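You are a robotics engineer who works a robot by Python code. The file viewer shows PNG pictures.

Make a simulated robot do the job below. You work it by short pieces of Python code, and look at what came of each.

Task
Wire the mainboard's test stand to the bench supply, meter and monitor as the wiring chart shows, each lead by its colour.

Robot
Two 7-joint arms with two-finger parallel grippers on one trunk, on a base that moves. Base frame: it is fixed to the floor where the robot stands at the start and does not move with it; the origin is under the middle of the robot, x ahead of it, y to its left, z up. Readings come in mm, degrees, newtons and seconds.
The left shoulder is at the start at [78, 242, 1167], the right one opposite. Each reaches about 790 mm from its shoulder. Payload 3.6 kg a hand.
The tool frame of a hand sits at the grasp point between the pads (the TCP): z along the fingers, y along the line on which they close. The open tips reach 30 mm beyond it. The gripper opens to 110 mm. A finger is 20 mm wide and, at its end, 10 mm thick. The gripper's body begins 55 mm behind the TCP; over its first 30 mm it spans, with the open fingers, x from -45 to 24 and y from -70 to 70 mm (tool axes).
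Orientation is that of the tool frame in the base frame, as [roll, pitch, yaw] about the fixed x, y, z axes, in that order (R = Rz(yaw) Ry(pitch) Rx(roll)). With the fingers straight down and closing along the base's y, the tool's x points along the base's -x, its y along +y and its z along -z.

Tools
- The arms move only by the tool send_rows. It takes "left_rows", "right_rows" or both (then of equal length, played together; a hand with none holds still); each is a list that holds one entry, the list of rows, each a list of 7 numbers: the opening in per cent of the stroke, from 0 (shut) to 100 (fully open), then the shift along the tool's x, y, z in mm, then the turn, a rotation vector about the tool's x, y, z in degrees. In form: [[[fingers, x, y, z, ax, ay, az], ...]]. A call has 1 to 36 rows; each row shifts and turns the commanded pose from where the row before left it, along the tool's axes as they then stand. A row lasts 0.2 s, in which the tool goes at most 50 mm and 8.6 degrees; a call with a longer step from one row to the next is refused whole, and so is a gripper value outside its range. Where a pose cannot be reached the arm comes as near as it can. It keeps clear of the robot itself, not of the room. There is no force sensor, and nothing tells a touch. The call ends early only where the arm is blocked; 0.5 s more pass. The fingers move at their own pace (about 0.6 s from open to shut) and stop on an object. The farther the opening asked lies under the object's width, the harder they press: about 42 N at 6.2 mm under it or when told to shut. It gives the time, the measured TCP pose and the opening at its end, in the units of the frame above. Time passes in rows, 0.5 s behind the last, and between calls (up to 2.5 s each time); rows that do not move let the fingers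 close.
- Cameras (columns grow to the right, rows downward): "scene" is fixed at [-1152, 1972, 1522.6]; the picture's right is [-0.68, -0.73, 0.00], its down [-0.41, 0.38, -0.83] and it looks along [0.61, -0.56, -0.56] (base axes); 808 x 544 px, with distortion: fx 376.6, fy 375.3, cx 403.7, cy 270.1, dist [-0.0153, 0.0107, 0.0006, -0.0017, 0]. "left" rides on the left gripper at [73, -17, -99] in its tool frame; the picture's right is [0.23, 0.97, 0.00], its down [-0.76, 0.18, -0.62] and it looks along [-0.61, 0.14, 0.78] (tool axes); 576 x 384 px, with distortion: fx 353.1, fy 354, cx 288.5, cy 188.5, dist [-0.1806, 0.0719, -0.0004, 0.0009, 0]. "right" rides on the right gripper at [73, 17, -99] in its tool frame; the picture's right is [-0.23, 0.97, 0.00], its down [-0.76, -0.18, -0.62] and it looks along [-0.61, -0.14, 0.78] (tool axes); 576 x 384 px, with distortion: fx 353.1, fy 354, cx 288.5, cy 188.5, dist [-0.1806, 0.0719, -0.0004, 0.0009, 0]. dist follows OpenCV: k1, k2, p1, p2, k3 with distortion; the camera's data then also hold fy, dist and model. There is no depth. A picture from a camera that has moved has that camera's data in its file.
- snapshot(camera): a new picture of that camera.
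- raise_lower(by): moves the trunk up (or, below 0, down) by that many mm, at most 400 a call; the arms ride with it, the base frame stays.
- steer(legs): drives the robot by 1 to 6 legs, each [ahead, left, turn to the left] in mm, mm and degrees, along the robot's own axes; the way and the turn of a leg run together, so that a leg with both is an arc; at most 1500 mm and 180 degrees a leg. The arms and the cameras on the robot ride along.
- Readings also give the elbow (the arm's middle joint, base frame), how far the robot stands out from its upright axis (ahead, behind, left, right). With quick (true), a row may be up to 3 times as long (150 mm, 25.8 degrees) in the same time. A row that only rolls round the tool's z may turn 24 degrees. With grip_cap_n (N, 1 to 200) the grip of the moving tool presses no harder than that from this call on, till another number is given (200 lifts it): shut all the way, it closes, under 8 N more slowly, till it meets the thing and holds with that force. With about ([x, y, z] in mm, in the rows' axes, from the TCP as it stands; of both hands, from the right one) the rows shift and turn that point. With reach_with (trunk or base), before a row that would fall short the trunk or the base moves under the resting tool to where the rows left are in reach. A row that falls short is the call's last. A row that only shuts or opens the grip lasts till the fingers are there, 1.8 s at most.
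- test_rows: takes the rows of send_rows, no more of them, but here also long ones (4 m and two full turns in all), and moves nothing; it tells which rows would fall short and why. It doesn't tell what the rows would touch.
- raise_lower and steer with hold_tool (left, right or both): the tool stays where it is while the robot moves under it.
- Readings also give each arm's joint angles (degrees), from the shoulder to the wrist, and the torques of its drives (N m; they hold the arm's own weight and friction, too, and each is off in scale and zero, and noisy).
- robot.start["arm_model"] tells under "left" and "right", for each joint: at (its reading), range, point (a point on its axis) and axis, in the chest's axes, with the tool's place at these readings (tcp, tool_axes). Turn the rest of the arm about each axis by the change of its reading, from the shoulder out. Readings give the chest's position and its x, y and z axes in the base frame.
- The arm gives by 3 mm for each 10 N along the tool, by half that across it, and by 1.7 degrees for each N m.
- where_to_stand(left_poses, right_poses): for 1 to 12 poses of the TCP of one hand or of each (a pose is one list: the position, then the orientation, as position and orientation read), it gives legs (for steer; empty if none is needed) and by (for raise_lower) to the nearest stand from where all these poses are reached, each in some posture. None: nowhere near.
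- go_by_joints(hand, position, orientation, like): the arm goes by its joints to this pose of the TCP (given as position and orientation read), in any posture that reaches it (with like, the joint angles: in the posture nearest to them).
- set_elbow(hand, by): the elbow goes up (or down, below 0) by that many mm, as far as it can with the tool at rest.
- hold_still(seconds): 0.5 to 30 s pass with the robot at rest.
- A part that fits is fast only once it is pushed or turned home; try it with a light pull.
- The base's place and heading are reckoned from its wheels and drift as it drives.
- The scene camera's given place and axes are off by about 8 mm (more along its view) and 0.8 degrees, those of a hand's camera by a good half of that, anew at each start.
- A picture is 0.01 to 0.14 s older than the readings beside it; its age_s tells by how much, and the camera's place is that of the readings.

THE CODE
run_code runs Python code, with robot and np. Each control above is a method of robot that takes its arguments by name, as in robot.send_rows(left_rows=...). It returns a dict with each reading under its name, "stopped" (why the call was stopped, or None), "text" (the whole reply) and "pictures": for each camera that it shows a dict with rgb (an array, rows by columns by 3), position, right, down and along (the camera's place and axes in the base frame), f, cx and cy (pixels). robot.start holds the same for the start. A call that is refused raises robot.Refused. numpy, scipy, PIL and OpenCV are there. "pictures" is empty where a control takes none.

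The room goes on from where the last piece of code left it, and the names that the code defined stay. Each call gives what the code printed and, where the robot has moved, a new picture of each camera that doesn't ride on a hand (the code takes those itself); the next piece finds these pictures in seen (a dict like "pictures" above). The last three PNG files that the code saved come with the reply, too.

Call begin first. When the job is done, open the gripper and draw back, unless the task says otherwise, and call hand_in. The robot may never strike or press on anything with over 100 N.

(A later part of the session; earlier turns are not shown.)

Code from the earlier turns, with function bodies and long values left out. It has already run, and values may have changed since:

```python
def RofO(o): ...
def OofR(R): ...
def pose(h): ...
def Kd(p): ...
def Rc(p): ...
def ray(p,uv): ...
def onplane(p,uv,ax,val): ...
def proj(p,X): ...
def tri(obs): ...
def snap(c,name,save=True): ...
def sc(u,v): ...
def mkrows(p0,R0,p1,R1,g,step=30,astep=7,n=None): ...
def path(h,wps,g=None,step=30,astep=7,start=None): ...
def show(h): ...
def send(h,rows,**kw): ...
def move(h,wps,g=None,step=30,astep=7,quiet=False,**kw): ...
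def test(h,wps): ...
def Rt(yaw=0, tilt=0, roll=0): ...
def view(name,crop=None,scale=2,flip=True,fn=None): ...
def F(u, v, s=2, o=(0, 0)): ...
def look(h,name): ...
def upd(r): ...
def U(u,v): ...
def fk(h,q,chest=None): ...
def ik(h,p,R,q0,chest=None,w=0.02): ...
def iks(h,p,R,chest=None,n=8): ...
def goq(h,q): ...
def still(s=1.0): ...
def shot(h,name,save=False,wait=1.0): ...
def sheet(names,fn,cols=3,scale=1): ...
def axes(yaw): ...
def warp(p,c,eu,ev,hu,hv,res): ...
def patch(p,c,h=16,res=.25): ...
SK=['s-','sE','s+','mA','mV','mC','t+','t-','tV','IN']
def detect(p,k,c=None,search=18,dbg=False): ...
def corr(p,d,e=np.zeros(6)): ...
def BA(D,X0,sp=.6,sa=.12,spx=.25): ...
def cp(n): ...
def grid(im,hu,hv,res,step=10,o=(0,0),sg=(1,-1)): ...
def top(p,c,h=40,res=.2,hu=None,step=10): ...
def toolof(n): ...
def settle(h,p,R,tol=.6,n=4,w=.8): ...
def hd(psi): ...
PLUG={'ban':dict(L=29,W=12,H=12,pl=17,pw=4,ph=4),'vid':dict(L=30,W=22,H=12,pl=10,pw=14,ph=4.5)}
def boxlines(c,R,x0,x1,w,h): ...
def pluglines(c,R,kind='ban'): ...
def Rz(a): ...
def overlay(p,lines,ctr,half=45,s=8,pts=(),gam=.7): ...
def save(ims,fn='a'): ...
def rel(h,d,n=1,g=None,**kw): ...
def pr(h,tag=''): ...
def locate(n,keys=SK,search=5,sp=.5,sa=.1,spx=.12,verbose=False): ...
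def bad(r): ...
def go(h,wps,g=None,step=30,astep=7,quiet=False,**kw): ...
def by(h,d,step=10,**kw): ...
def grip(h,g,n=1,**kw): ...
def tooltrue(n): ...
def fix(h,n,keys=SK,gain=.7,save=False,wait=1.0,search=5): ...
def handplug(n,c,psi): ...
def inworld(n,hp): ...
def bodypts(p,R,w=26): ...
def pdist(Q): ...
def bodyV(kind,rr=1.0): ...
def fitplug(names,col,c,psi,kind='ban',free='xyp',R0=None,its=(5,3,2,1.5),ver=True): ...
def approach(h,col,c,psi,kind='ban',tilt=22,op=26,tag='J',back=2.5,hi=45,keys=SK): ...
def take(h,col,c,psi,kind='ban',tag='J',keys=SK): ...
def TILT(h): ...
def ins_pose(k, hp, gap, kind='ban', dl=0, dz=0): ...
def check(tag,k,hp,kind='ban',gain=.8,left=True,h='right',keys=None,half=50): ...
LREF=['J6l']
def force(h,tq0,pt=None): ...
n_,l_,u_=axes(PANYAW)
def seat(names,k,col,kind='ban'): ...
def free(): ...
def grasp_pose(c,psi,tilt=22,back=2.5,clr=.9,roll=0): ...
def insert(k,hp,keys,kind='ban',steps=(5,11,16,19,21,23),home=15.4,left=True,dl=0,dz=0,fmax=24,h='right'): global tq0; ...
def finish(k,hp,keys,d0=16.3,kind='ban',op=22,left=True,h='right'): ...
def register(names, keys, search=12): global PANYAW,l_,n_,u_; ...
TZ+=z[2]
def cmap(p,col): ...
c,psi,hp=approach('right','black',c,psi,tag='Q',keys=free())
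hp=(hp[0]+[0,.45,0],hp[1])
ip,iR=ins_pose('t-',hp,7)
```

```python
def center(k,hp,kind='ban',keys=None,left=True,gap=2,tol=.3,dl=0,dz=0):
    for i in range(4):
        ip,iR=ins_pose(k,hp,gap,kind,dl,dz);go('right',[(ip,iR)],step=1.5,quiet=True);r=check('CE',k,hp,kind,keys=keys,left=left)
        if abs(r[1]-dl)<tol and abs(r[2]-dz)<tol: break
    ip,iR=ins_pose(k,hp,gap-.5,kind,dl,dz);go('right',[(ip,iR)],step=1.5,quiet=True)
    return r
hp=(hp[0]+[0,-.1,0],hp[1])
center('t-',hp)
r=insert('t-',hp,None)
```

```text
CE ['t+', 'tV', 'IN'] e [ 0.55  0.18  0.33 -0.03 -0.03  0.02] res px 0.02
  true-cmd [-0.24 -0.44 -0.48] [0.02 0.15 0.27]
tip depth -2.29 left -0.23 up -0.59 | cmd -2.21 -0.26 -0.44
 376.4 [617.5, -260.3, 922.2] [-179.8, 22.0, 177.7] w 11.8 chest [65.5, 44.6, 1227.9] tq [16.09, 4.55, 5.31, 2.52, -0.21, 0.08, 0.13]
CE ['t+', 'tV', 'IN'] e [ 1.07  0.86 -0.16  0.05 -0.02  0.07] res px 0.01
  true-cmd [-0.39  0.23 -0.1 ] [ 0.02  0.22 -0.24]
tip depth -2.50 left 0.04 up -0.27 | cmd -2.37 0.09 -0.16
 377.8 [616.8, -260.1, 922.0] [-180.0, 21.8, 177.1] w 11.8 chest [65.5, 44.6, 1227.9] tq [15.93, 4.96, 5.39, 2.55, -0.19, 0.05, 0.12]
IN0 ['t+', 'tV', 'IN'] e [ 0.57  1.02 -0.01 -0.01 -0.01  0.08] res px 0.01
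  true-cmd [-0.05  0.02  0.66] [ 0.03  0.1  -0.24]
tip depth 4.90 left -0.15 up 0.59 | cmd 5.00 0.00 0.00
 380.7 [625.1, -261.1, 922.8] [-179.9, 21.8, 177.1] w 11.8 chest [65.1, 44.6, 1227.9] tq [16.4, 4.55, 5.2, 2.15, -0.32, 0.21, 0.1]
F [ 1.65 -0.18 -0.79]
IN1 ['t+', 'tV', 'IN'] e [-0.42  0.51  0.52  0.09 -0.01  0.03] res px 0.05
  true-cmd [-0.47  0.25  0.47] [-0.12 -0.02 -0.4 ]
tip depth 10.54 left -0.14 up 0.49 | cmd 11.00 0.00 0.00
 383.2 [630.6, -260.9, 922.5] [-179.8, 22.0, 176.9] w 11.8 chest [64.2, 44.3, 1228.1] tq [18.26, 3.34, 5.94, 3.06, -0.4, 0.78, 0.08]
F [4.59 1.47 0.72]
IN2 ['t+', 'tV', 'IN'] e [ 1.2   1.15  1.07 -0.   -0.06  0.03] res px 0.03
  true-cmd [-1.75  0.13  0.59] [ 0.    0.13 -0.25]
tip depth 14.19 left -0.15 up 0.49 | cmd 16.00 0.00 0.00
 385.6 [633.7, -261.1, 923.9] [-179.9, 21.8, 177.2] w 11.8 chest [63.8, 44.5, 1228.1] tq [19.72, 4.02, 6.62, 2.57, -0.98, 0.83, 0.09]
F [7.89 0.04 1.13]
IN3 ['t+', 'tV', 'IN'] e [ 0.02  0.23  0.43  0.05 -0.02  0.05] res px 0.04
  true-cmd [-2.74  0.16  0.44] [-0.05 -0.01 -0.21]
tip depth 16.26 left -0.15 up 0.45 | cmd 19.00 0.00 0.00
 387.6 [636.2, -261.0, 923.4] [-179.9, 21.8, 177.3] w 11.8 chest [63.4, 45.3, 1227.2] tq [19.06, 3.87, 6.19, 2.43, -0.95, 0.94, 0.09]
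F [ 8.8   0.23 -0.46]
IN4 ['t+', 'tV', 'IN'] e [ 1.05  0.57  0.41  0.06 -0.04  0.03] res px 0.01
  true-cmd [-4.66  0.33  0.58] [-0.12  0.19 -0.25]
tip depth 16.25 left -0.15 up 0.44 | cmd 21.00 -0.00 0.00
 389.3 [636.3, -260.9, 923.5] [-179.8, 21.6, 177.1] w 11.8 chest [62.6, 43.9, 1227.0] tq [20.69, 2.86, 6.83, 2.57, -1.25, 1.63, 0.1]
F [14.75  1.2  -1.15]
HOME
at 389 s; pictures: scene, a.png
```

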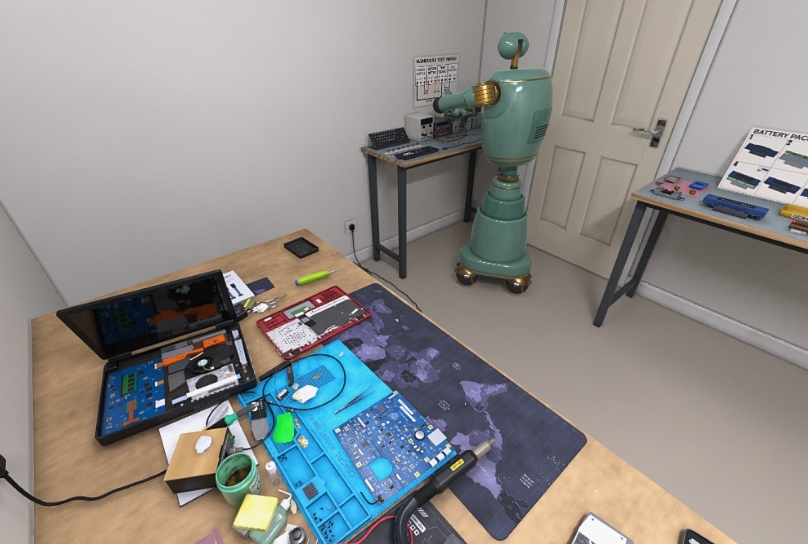

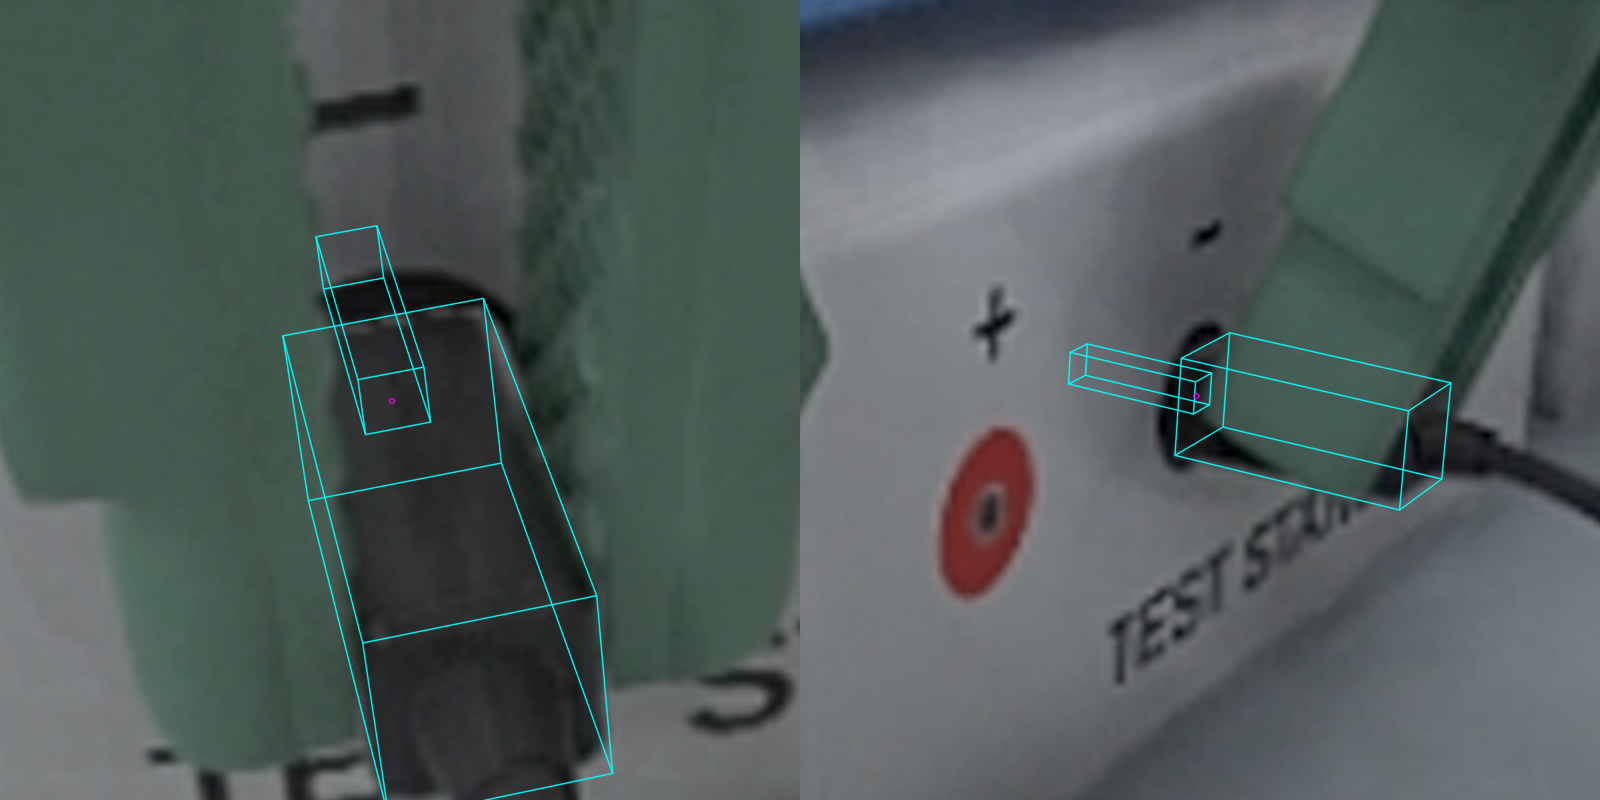

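```python
finish('t-',hp,None,d0=16.2)
fix('right','Q8',free());fix('left','Q8l',free(),save=True,wait=0)
ims=seat(['Q8','Q8l'],'t-','black')
go('left',[([550,50,1020],Rt(-86,36)),([550,160,1020],Rt(-86,36))],step=25)
gp,gR=grasp_pose([502,-427,0],-92)
go('right',[([540,-350,970],Rt(-40,22)),(gp+[0,0,55],gR)],g=26);fix('right','R9',free(),save=True)
c,psi,R=fitplug(['R9'],'red',[502,-427,TZ+6],-92,its=(7,5,3,2,1.5))
save(ims+[overlay(cp('R9'),pluglines(c,R),c,half=35)])
```

```text
FI1 ['t+', 'tV', 'IN'] e [ 1.93  0.13 -0.04  0.12 -0.04  0.05] res px 0.03
  true-cmd [1.43 0.13 0.09] [-0.12 -0.5  -0.4 ]
tip depth 16.26 left -0.16 up 0.49 | cmd 14.60 0.00 0.00
 391.5 [636.0, -260.9, 923.0] [-179.8, 22.4, 177.0] w 11.8 chest [65.0, 46.0, 1227.5] tq [15.56, 3.13, 4.44, 2.57, 0.11, 0.38, 0.09]
F [ 1.42  1.79 -2.17]
FI3 ['t+', 'tV', 'IN'] e [ 0.5   0.06  0.81  0.05 -0.04  0.06] res px 0.04
  true-cmd [-0.65  0.03  0.22] [ 0.03 -0.31 -0.23]
tip depth 16.29 left -0.16 up 0.46 | cmd 16.80 0.00 0.00
 393.9 [636.1, -261.1, 923.1] [180.0, 22.1, 177.0] w 11.8 chest [64.6, 45.8, 1227.1] tq [16.85, 4.24, 5.17, 2.3, -0.38, 0.23, 0.13]
F [ 2.23  0.07 -0.52]
grip 23.5
  d [-0.38 -0.52  1.47] right t 396.9 pos [588.9, -259.0, 969.9] ori [180.0, 22.1, 177.0] w 23.5 q [56.8, 46.0, -47.8, 96.6, 82.6, -103.6, 71.7] elb [276.2, -404.8, 1089.0]
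Q8 ['mC', 't+', 'tV', 'IN'] e [ 1.67  1.    0.55  0.03 -0.08 -0.04] res px 0.07
  true-cmd [-0.1  -0.18 -0.94] [ 0.04 -0.25 -0.23]
Q8l ['mV', 'mC', 't+', 'tV'] e [ 0.22  0.92 -0.37  0.01  0.01  0.01] res px 0.03
  true-cmd [-0.13  0.38 -0.22] [-0.05  0.03 -0.07]
plug [ 653.18 -261.51  894.11] psi -2.7 pitch up 0.0 roll 0.0 n 102 med 0.36 grow 0.04
t- gap -2.11 left -0.39 up -0.29
  d [-3.2 -0.4 -0.4] left t 400.5 pos [546.8, 159.6, 1019.6] ori [-179.9, 35.9, 94.0] w 109.9 q [80.0, 41.0, -74.7, 92.4, 122.4, -78.3, -18.4] elb [330.9, 468.2, 1160.6]
  d [1.42 0.67 0.93] right t 403.8 pos [503.9, -412.6, 939.0] ori [179.8, 21.9, 87.6] w 28.4 q [56.4, 58.2, -53.7, 92.3, 95.8, -127.0, 162.3] elb [236.6, -449.0, 1119.9]
  true-cmd [ 1.32 -0.29 -1.48] [ 0.04 -0.26 -0.02]
plug [ 503.11 -426.    856.6 ] psi -103.2 pitch up 0.0 roll 0.0 n 84 med 0.08 grow 0.58
at 405 s; pictures: scene, Q8l.png, R9.png, a.png
```

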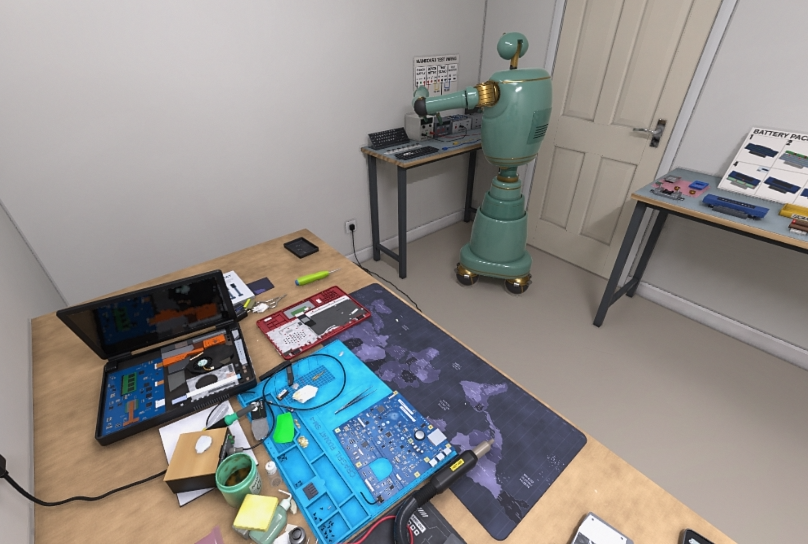

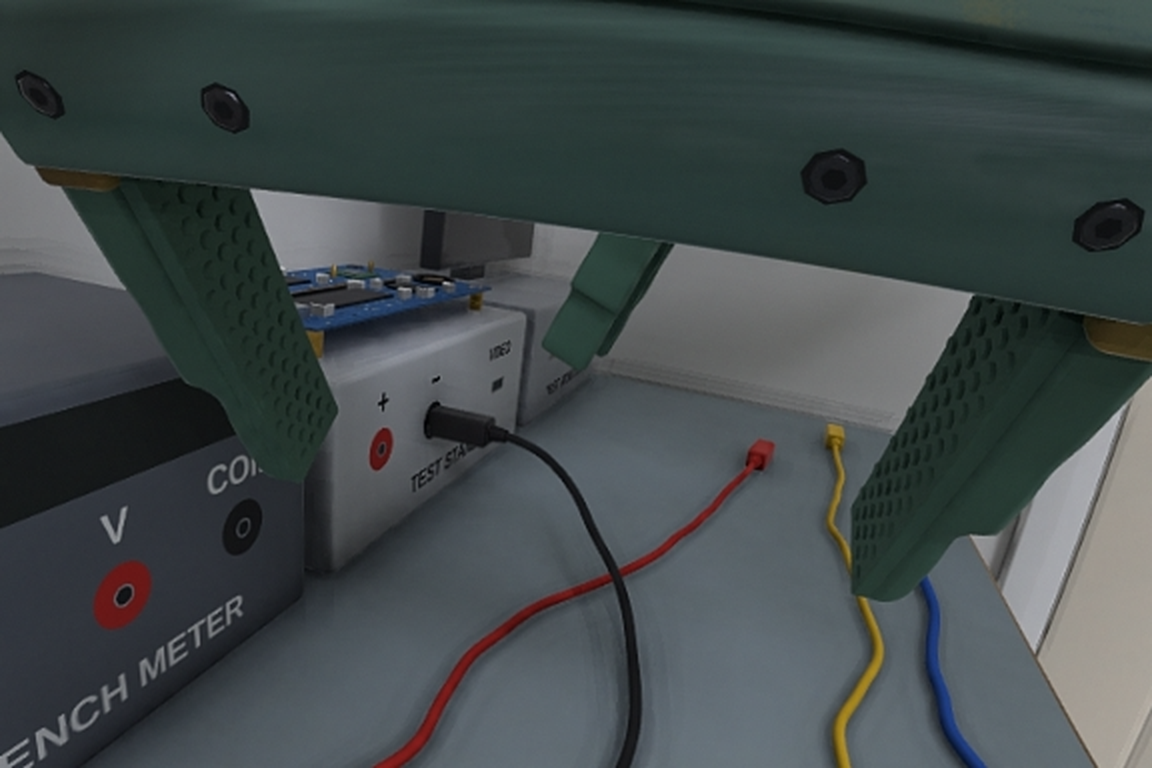

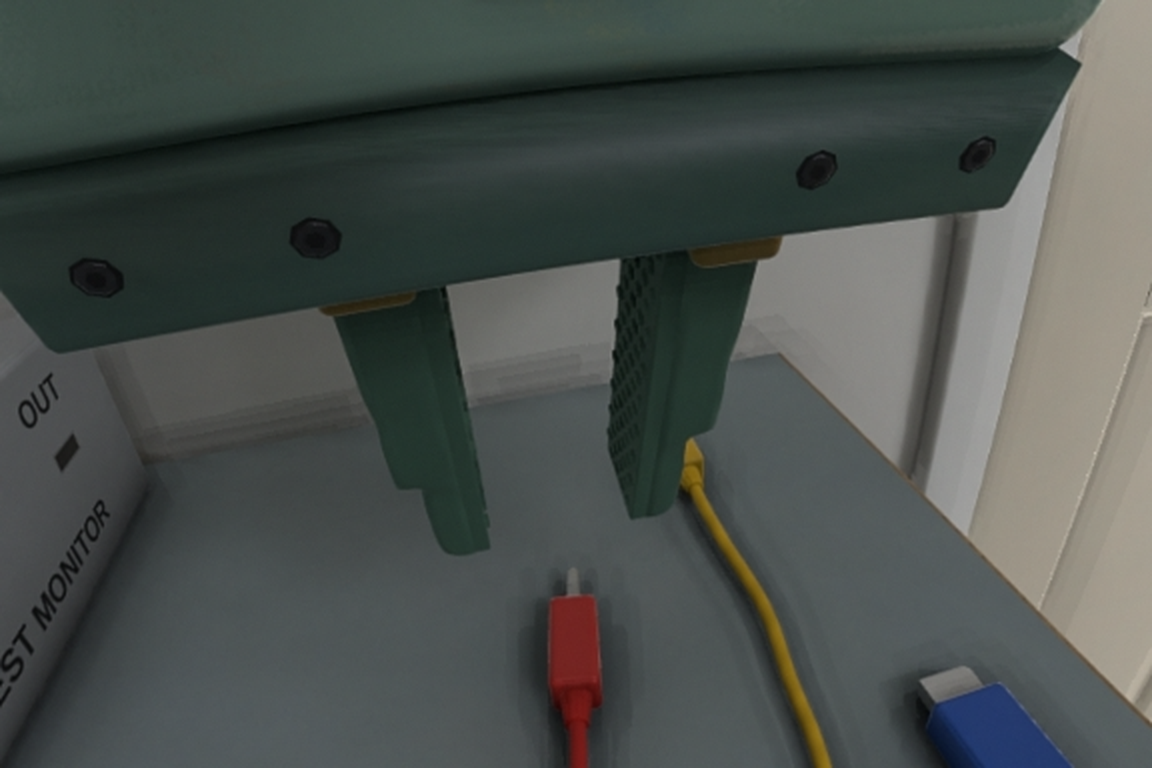

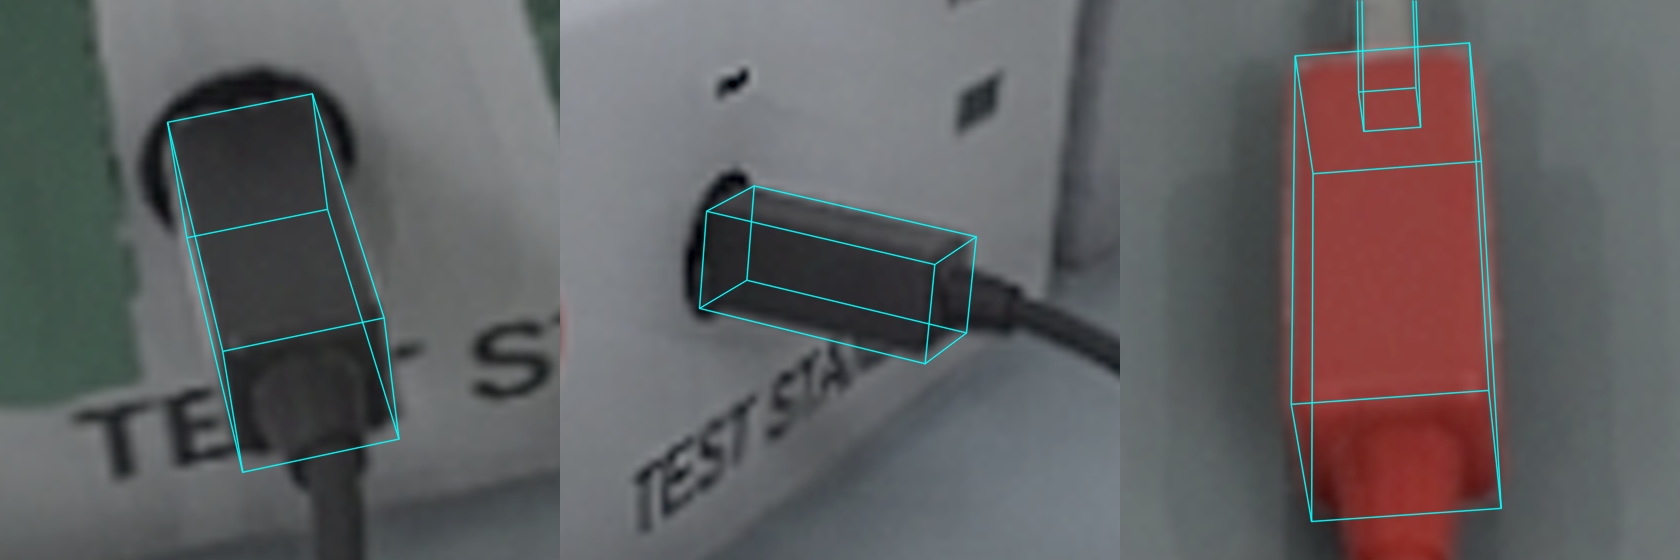

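```python
def approach(h,col,c,psi,kind='ban',tilt=22,op=26,tag='J',back=2.5,hi=45,keys=SK,dyaw=0):
    gp,gR=grasp_pose(c,psi+dyaw,tilt,back)
    print('panel clearance',pdist(bodypts(gp,gR,op*1.1)).min().round(1))
    go(h,[(gp+[0,0,hi],gR),(gp+[0,0,20],gR)],g=op,step=15);fix(h,tag+'0',keys)
    c,psi,R=fitplug([tag+'0'],col,[c[0],c[1],TZ+PLUG[kind]['H']/2],psi,kind)
    gp,gR=grasp_pose(c,psi+dyaw,tilt,back)
    go(h,[(gp+[0,0,16],gR)],quiet=True);go(h,[(gp+[0,0,4],gR)],step=5,quiet=True);fix(h,tag+'1',keys)
    c,psi,R=fitplug([tag+'1'],col,c,psi,kind)
    gp,gR=grasp_pose(c,psi+dyaw,tilt,back)
    go(h,[(gp,gR)],step=2);fix(h,tag+'2',keys,gain=.4,save=True)
    c,psi,R=fitplug([tag+'2'],col,c,psi,kind)
    hp=handplug(tag+'2',c,psi);print('in hand',hp[0])
    return c,psi,hp
c,psi,hp=approach('right','red',c,psi,tag='R',keys=free(),dyaw=7,hi=35)
```

```text
panel clearance 94.9
  d [ 0.7  -0.86  0.43] right t 405.7 pos [505.3, -413.2, 903.5] ori [-179.9, 22.1, 83.7] w 28.4 q [54.0, 55.4, -54.5, 87.7, 91.1, -122.7, 162.9] elb [239.5, -440.3, 1103.4]
  true-cmd [-1.01 -0.69 -0.3 ] [ 0.06 -0.16 -0.01]
plug [ 502.14 -426.27  856.6 ] psi -103.3 pitch up 0.0 roll 0.0 n 86 med 0.13 grow 0.63
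  true-cmd [0.55 0.58 1.3 ] [ 0.04 -0.23  0.26]
plug [ 502.71 -426.49  856.6 ] psi -102.5 pitch up 0.0 roll 0.0 n 86 med 0.14 grow 0.59
  d [-0.54 -0.59 -0.77] right t 410.1 pos [503.5, -413.4, 882.3] ori [179.9, 22.0, 84.4] w 28.4 q [52.0, 54.4, -54.7, 85.9, 87.3, -118.6, 160.1] elb [240.2, -437.2, 1097.2]
  true-cmd [-0.29  0.3  -1.46] [ 0.04 -0.16 -0.18]
plug [ 502.89 -425.1   856.6 ] psi -102.6 pitch up 0.0 roll 0.0 n 91 med 0.14 grow 0.51
in hand [-2.35  0.34 27.91]
at 411 s; pictures: scene, R2.png
```

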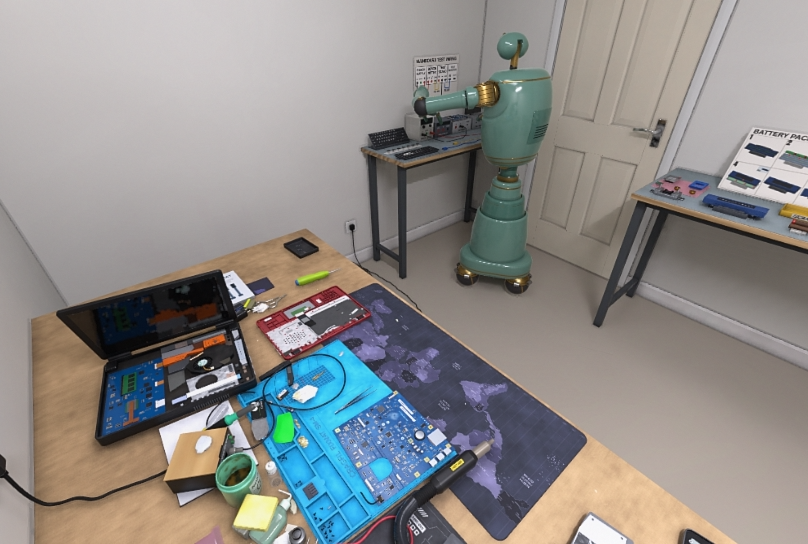

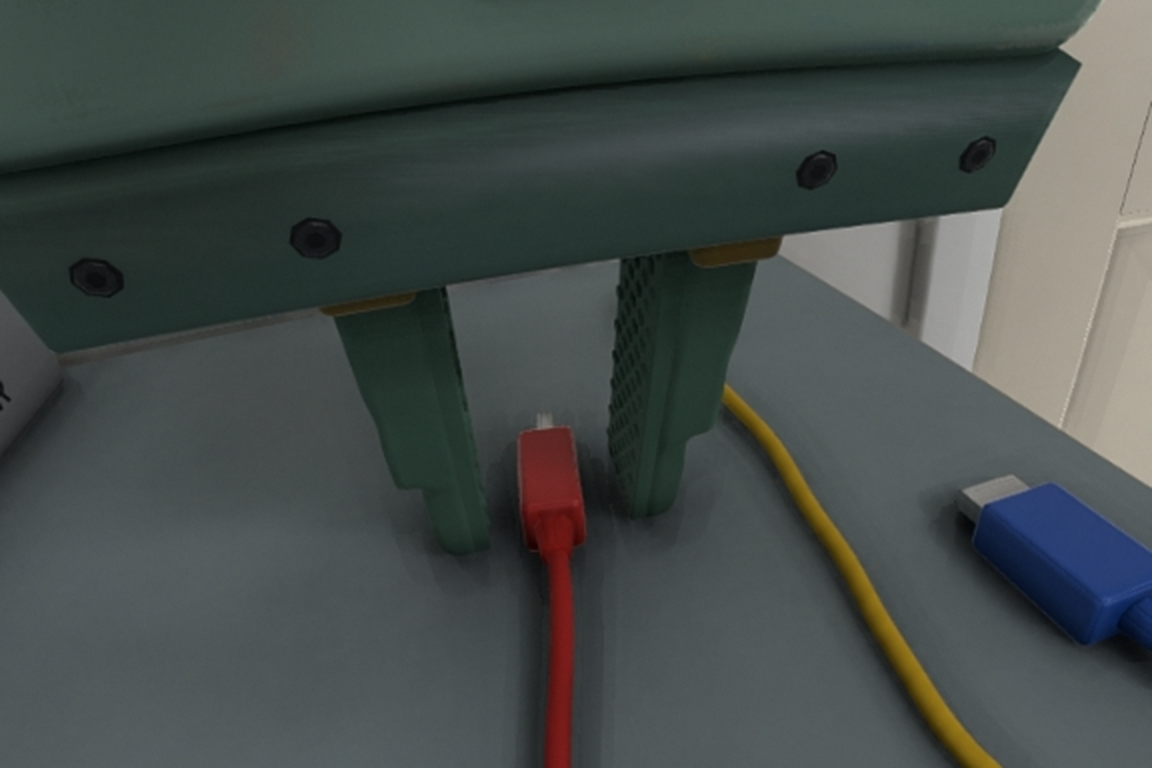

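```python
by('right',[0,0,.7],step=2)
hp=take('right','red',c,psi,tag='R',keys=free());hp=(hp[0]+[0,.4,0],hp[1])
go('right',[([520,-360,945],Rt(-50,22)),([540,-260,960],Rt(-10,22)),([545,-150,955],Rt(-3,22))],step=15,astep=5)
fix('right','R5',free(),save=True);fix('left','R5l',free(),save=True,wait=0)
save([overlay(cp(n),pluglines(*inworld(n,hp)),inworld(n,hp)[0]) for n in ['R4','R5']])
```

```text
d [ 1.04 -1.16  0.98] right t 411.6 pos [505.0, -413.9, 884.4] ori [-180.0, 21.9, 84.3] w 28.4 q [52.2, 54.5, -54.6, 86.0, 87.5, -118.9, 160.2] elb [241.5, -438.2, 1095.8]
  true-cmd [ 0.25 -0.34 -0.74] [ 0.07 -0.07 -0.14]
plug [ 503.02 -424.91  856.6 ] psi -102.9 pitch up 0.0 roll 0.0 n 91 med 0.13 grow 0.47
in hand [-1.29 -0.05 28.62]
grip 11.9
 413.7 [505.4, -414.0, 884.8] [-180.0, 21.9, 84.3] w 11.9 chest [65.6, 44.7, 1226.3] tq [13.51, 7.28, 5.39, 1.44, -0.28, -0.32, 0.12]
  d [-1.01 -1.3   1.12] right t 415.0 pos [503.0, -414.1, 914.4] ori [180.0, 21.9, 84.4] w 11.9 q [55.0, 56.4, -54.4, 89.0, 93.0, -124.4, 163.4] elb [240.7, -444.0, 1106.9]
  true-cmd [ 0.18 -0.9   0.28] [ 0.07 -0.05 -0.07]
  d [1.1 0.2 0.9] right t 421.7 pos [546.1, -149.8, 955.9] ori [179.9, 21.8, 176.9] w 11.8 q [57.8, 37.7, -56.8, 107.0, 81.3, -113.5, 94.4] elb [296.8, -369.7, 1074.7]
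R5 ['mA', 'mV', 'tV', 'IN'] e [ 0.39  0.28  0.66 -0.03 -0.05 -0.05] res px 0.07
  true-cmd [ 0.67  0.22 -0.51] [ 0.09  0.05 -0.  ]
R5l ['sE', 'mA', 'mV'] e [ 0.83  0.65  0.25  0.   -0.04  0.05] res px 0.02
  true-cmd [-1.87 -1.26  0.07] [0.21 0.15 0.08]
at 423 s; pictures: scene, R5.png, R5l.png, a.png
```

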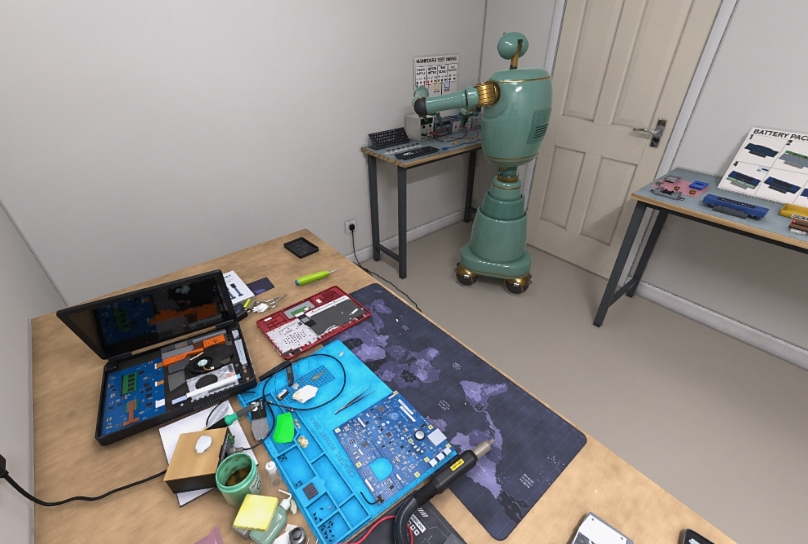

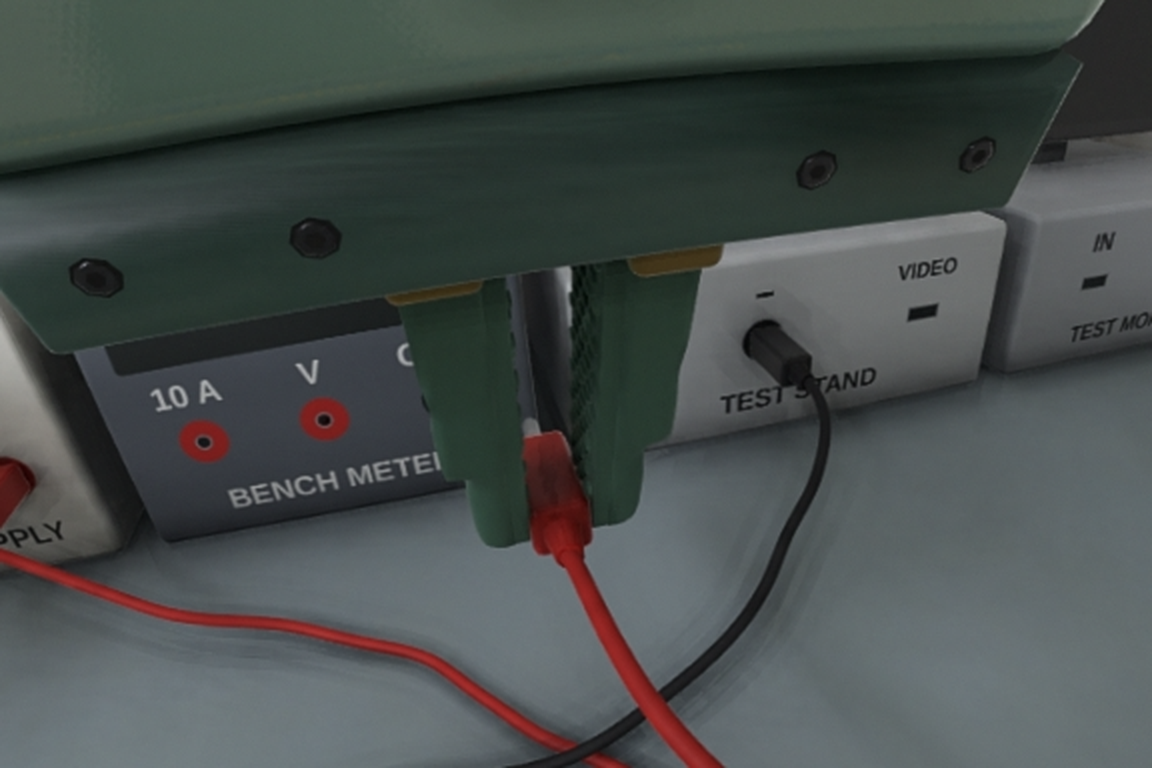

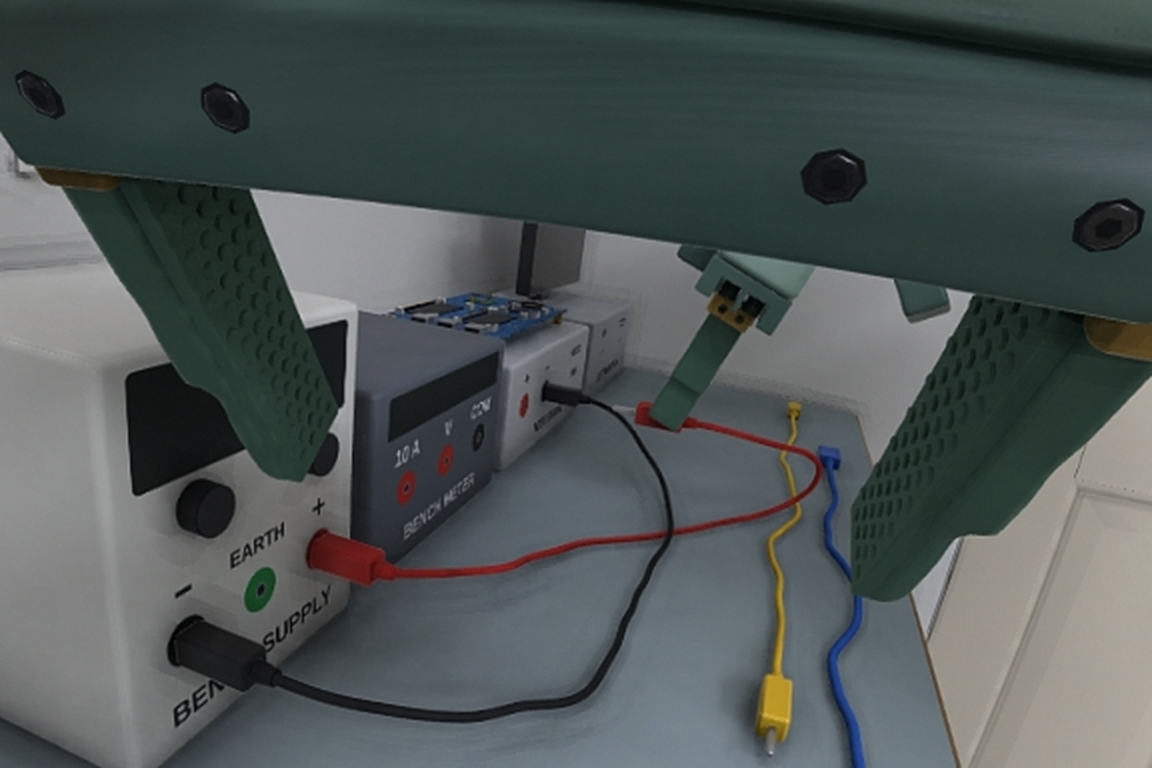

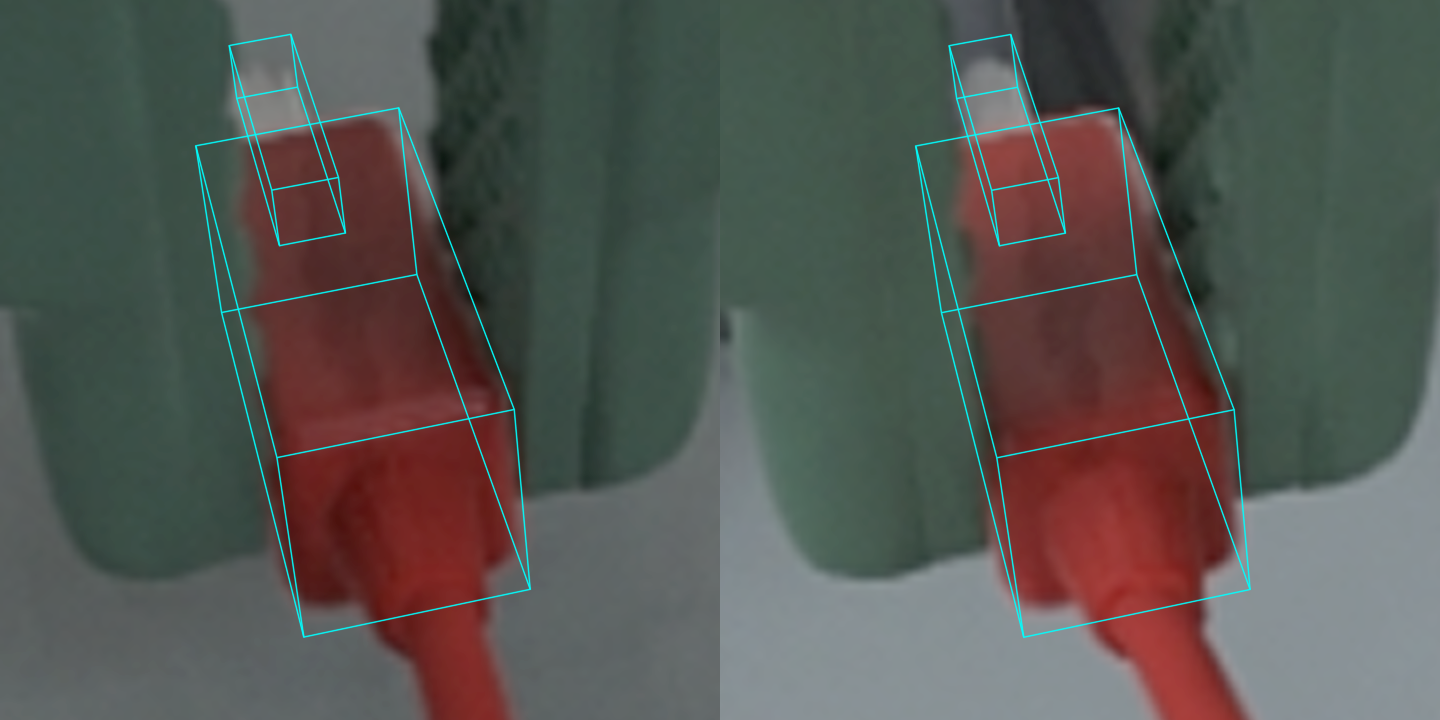

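```python
ip,iR=ins_pose('mA',hp,10)
go('right',[(ip+[-45,0,20],iR),(ip+[-12,0,0],iR),(ip,iR)],step=12)
go('left',[([555,100,965],Rt(-80,36))],step=20)
fix('left','R6l',free(),save=True);LREF[0]='R6l'
check('R6','mA',hp)
cc,R=inworld('R6',hp);print(cc)
fitplug(['R6l'],'red',cc,0,free='xzq',R0=R,its=(2,1.5))
```

```text
d [-0.82 -0.26 -1.13] right t 426.1 pos [621.4, -39.5, 919.7] ori [179.9, 21.7, 177.5] w 11.8 q [64.1, 13.5, -61.8, 75.7, 69.2, -103.4, 85.6] elb [352.0, -244.5, 1067.9]
  d [ 0.3  1.7 -3.1] left t 427.5 pos [555.3, 101.7, 961.9] ori [179.9, 36.0, 100.1] w 109.9 q [74.6, 32.5, -77.7, 89.0, 107.4, -67.6, -11.8] elb [344.0, 429.3, 1125.6]
R6l ['sE', 'mA', 'mV', 'tV'] e [ 1.34  0.22  0.35 -0.01 -0.04  0.  ] res px 0.08
  true-cmd [ 0.47  1.13 -2.99] [-0.09 -0.11  0.13]
R6 ['sE', 'mC', 't+'] e [ 0.42 -0.17  0.13 -0.09 -0.01 -0.03] res px 0.04
  true-cmd [-0.57  0.54 -1.58] [-0.03  0.23  0.1 ]
tip depth -10.70 left 0.57 up -1.75 | cmd -10.53 0.44 -1.34
 429.5 [621.2, -39.8, 919.7] [-179.8, 21.8, 177.5] w 11.8 chest [66.2, 44.5, 1228.0] tq [17.84, 0.04, 4.66, 2.81, -0.27, -0.07, 0.13]
[633.46 -38.85 893.15]
plug [635.98 -38.85 891.82] psi -2.6 pitch up -1.6 roll -0.0 n 27 med 0.13 grow 0.39
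at 429 s; pictures: scene, R6l.png, a.png
```

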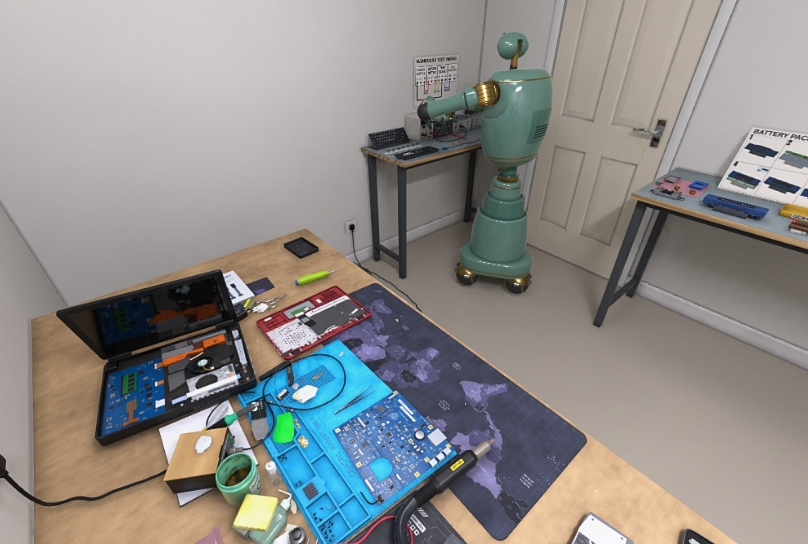

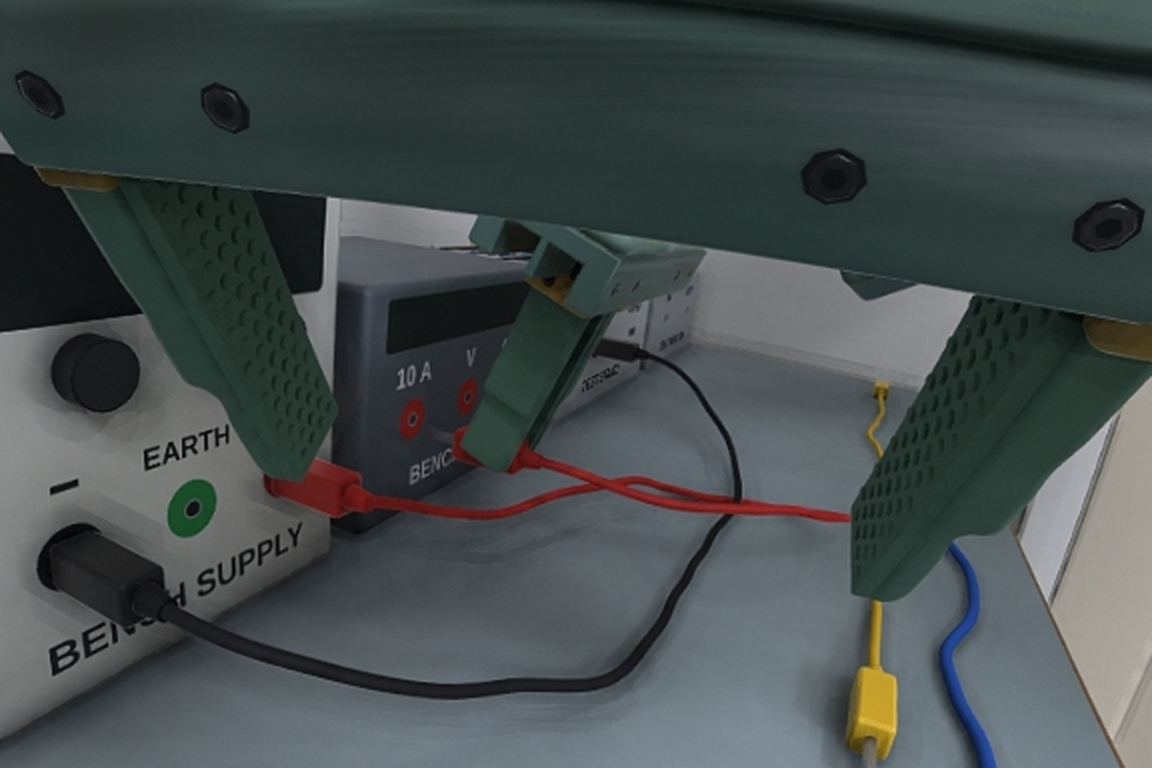

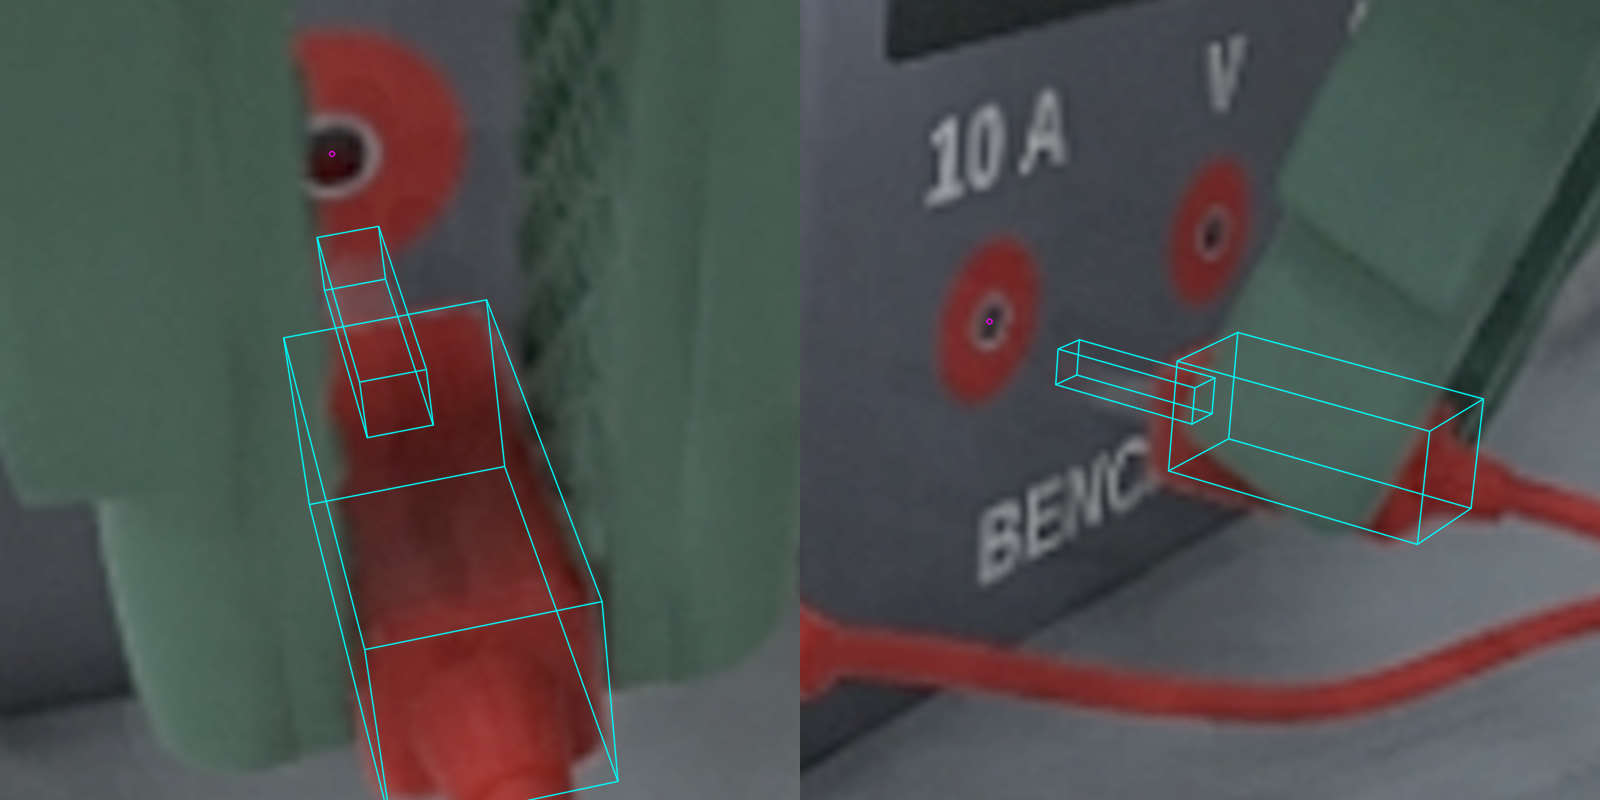

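```python
def refit(tag,col,hp,kind='ban',free_='xzq',its=(3,2,1.5)):
    cc,R=inworld(tag,hp);c2,_,R2=fitplug([tag+'l'],col,cc,0,kind,free=free_,R0=R,its=its)
    t,T=tooltrue(tag);print('shift',c2-cc);return T.T@(c2-t),T.T@R2
hp=refit('R6','red',hp);print(hp[0])
ip,iR=ins_pose('mA',hp,7);go('right',[(ip,iR)],step=2);check('R7','mA',hp)
refit('R7','red',hp)
```

```text
plug [636.   -38.85 891.78] psi -2.6 pitch up -1.4 roll -0.0 n 27 med 0.14 grow 0.36
shift [ 2.54  0.   -1.36]
[-3.15  0.52 30.83]
  d [-0.2   0.25  1.43] right t 430.1 pos [621.9, -39.1, 923.3] ori [-179.7, 23.1, 177.5] w 11.8 q [64.0, 14.1, -62.0, 77.0, 68.2, -103.3, 86.1] elb [352.2, -248.8, 1071.9]
R7 ['sE', 'mC', 't+'] e [ 0.9   0.09  0.14  0.08 -0.03 -0.12] res px 0.05
  true-cmd [0.02 0.13 1.01] [-0.12  0.19  0.14]
tip depth -7.07 left 0.18 up 0.86 | cmd -7.03 0.13 0.74
 431.1 [620.4, -38.7, 923.7] [-179.7, 23.1, 177.5] w 11.8 chest [66.2, 44.5, 1228.0] tq [17.64, -0.02, 4.72, 2.77, -0.3, -0.06, 0.12]
plug [636.84 -39.43 895.95] psi -2.5 pitch up -0.5 roll -0.1 n 24 med 0.08 grow 0.37
shift [-0.23  0.    0.22]
at 431 s; pictures: scene, a.png
```

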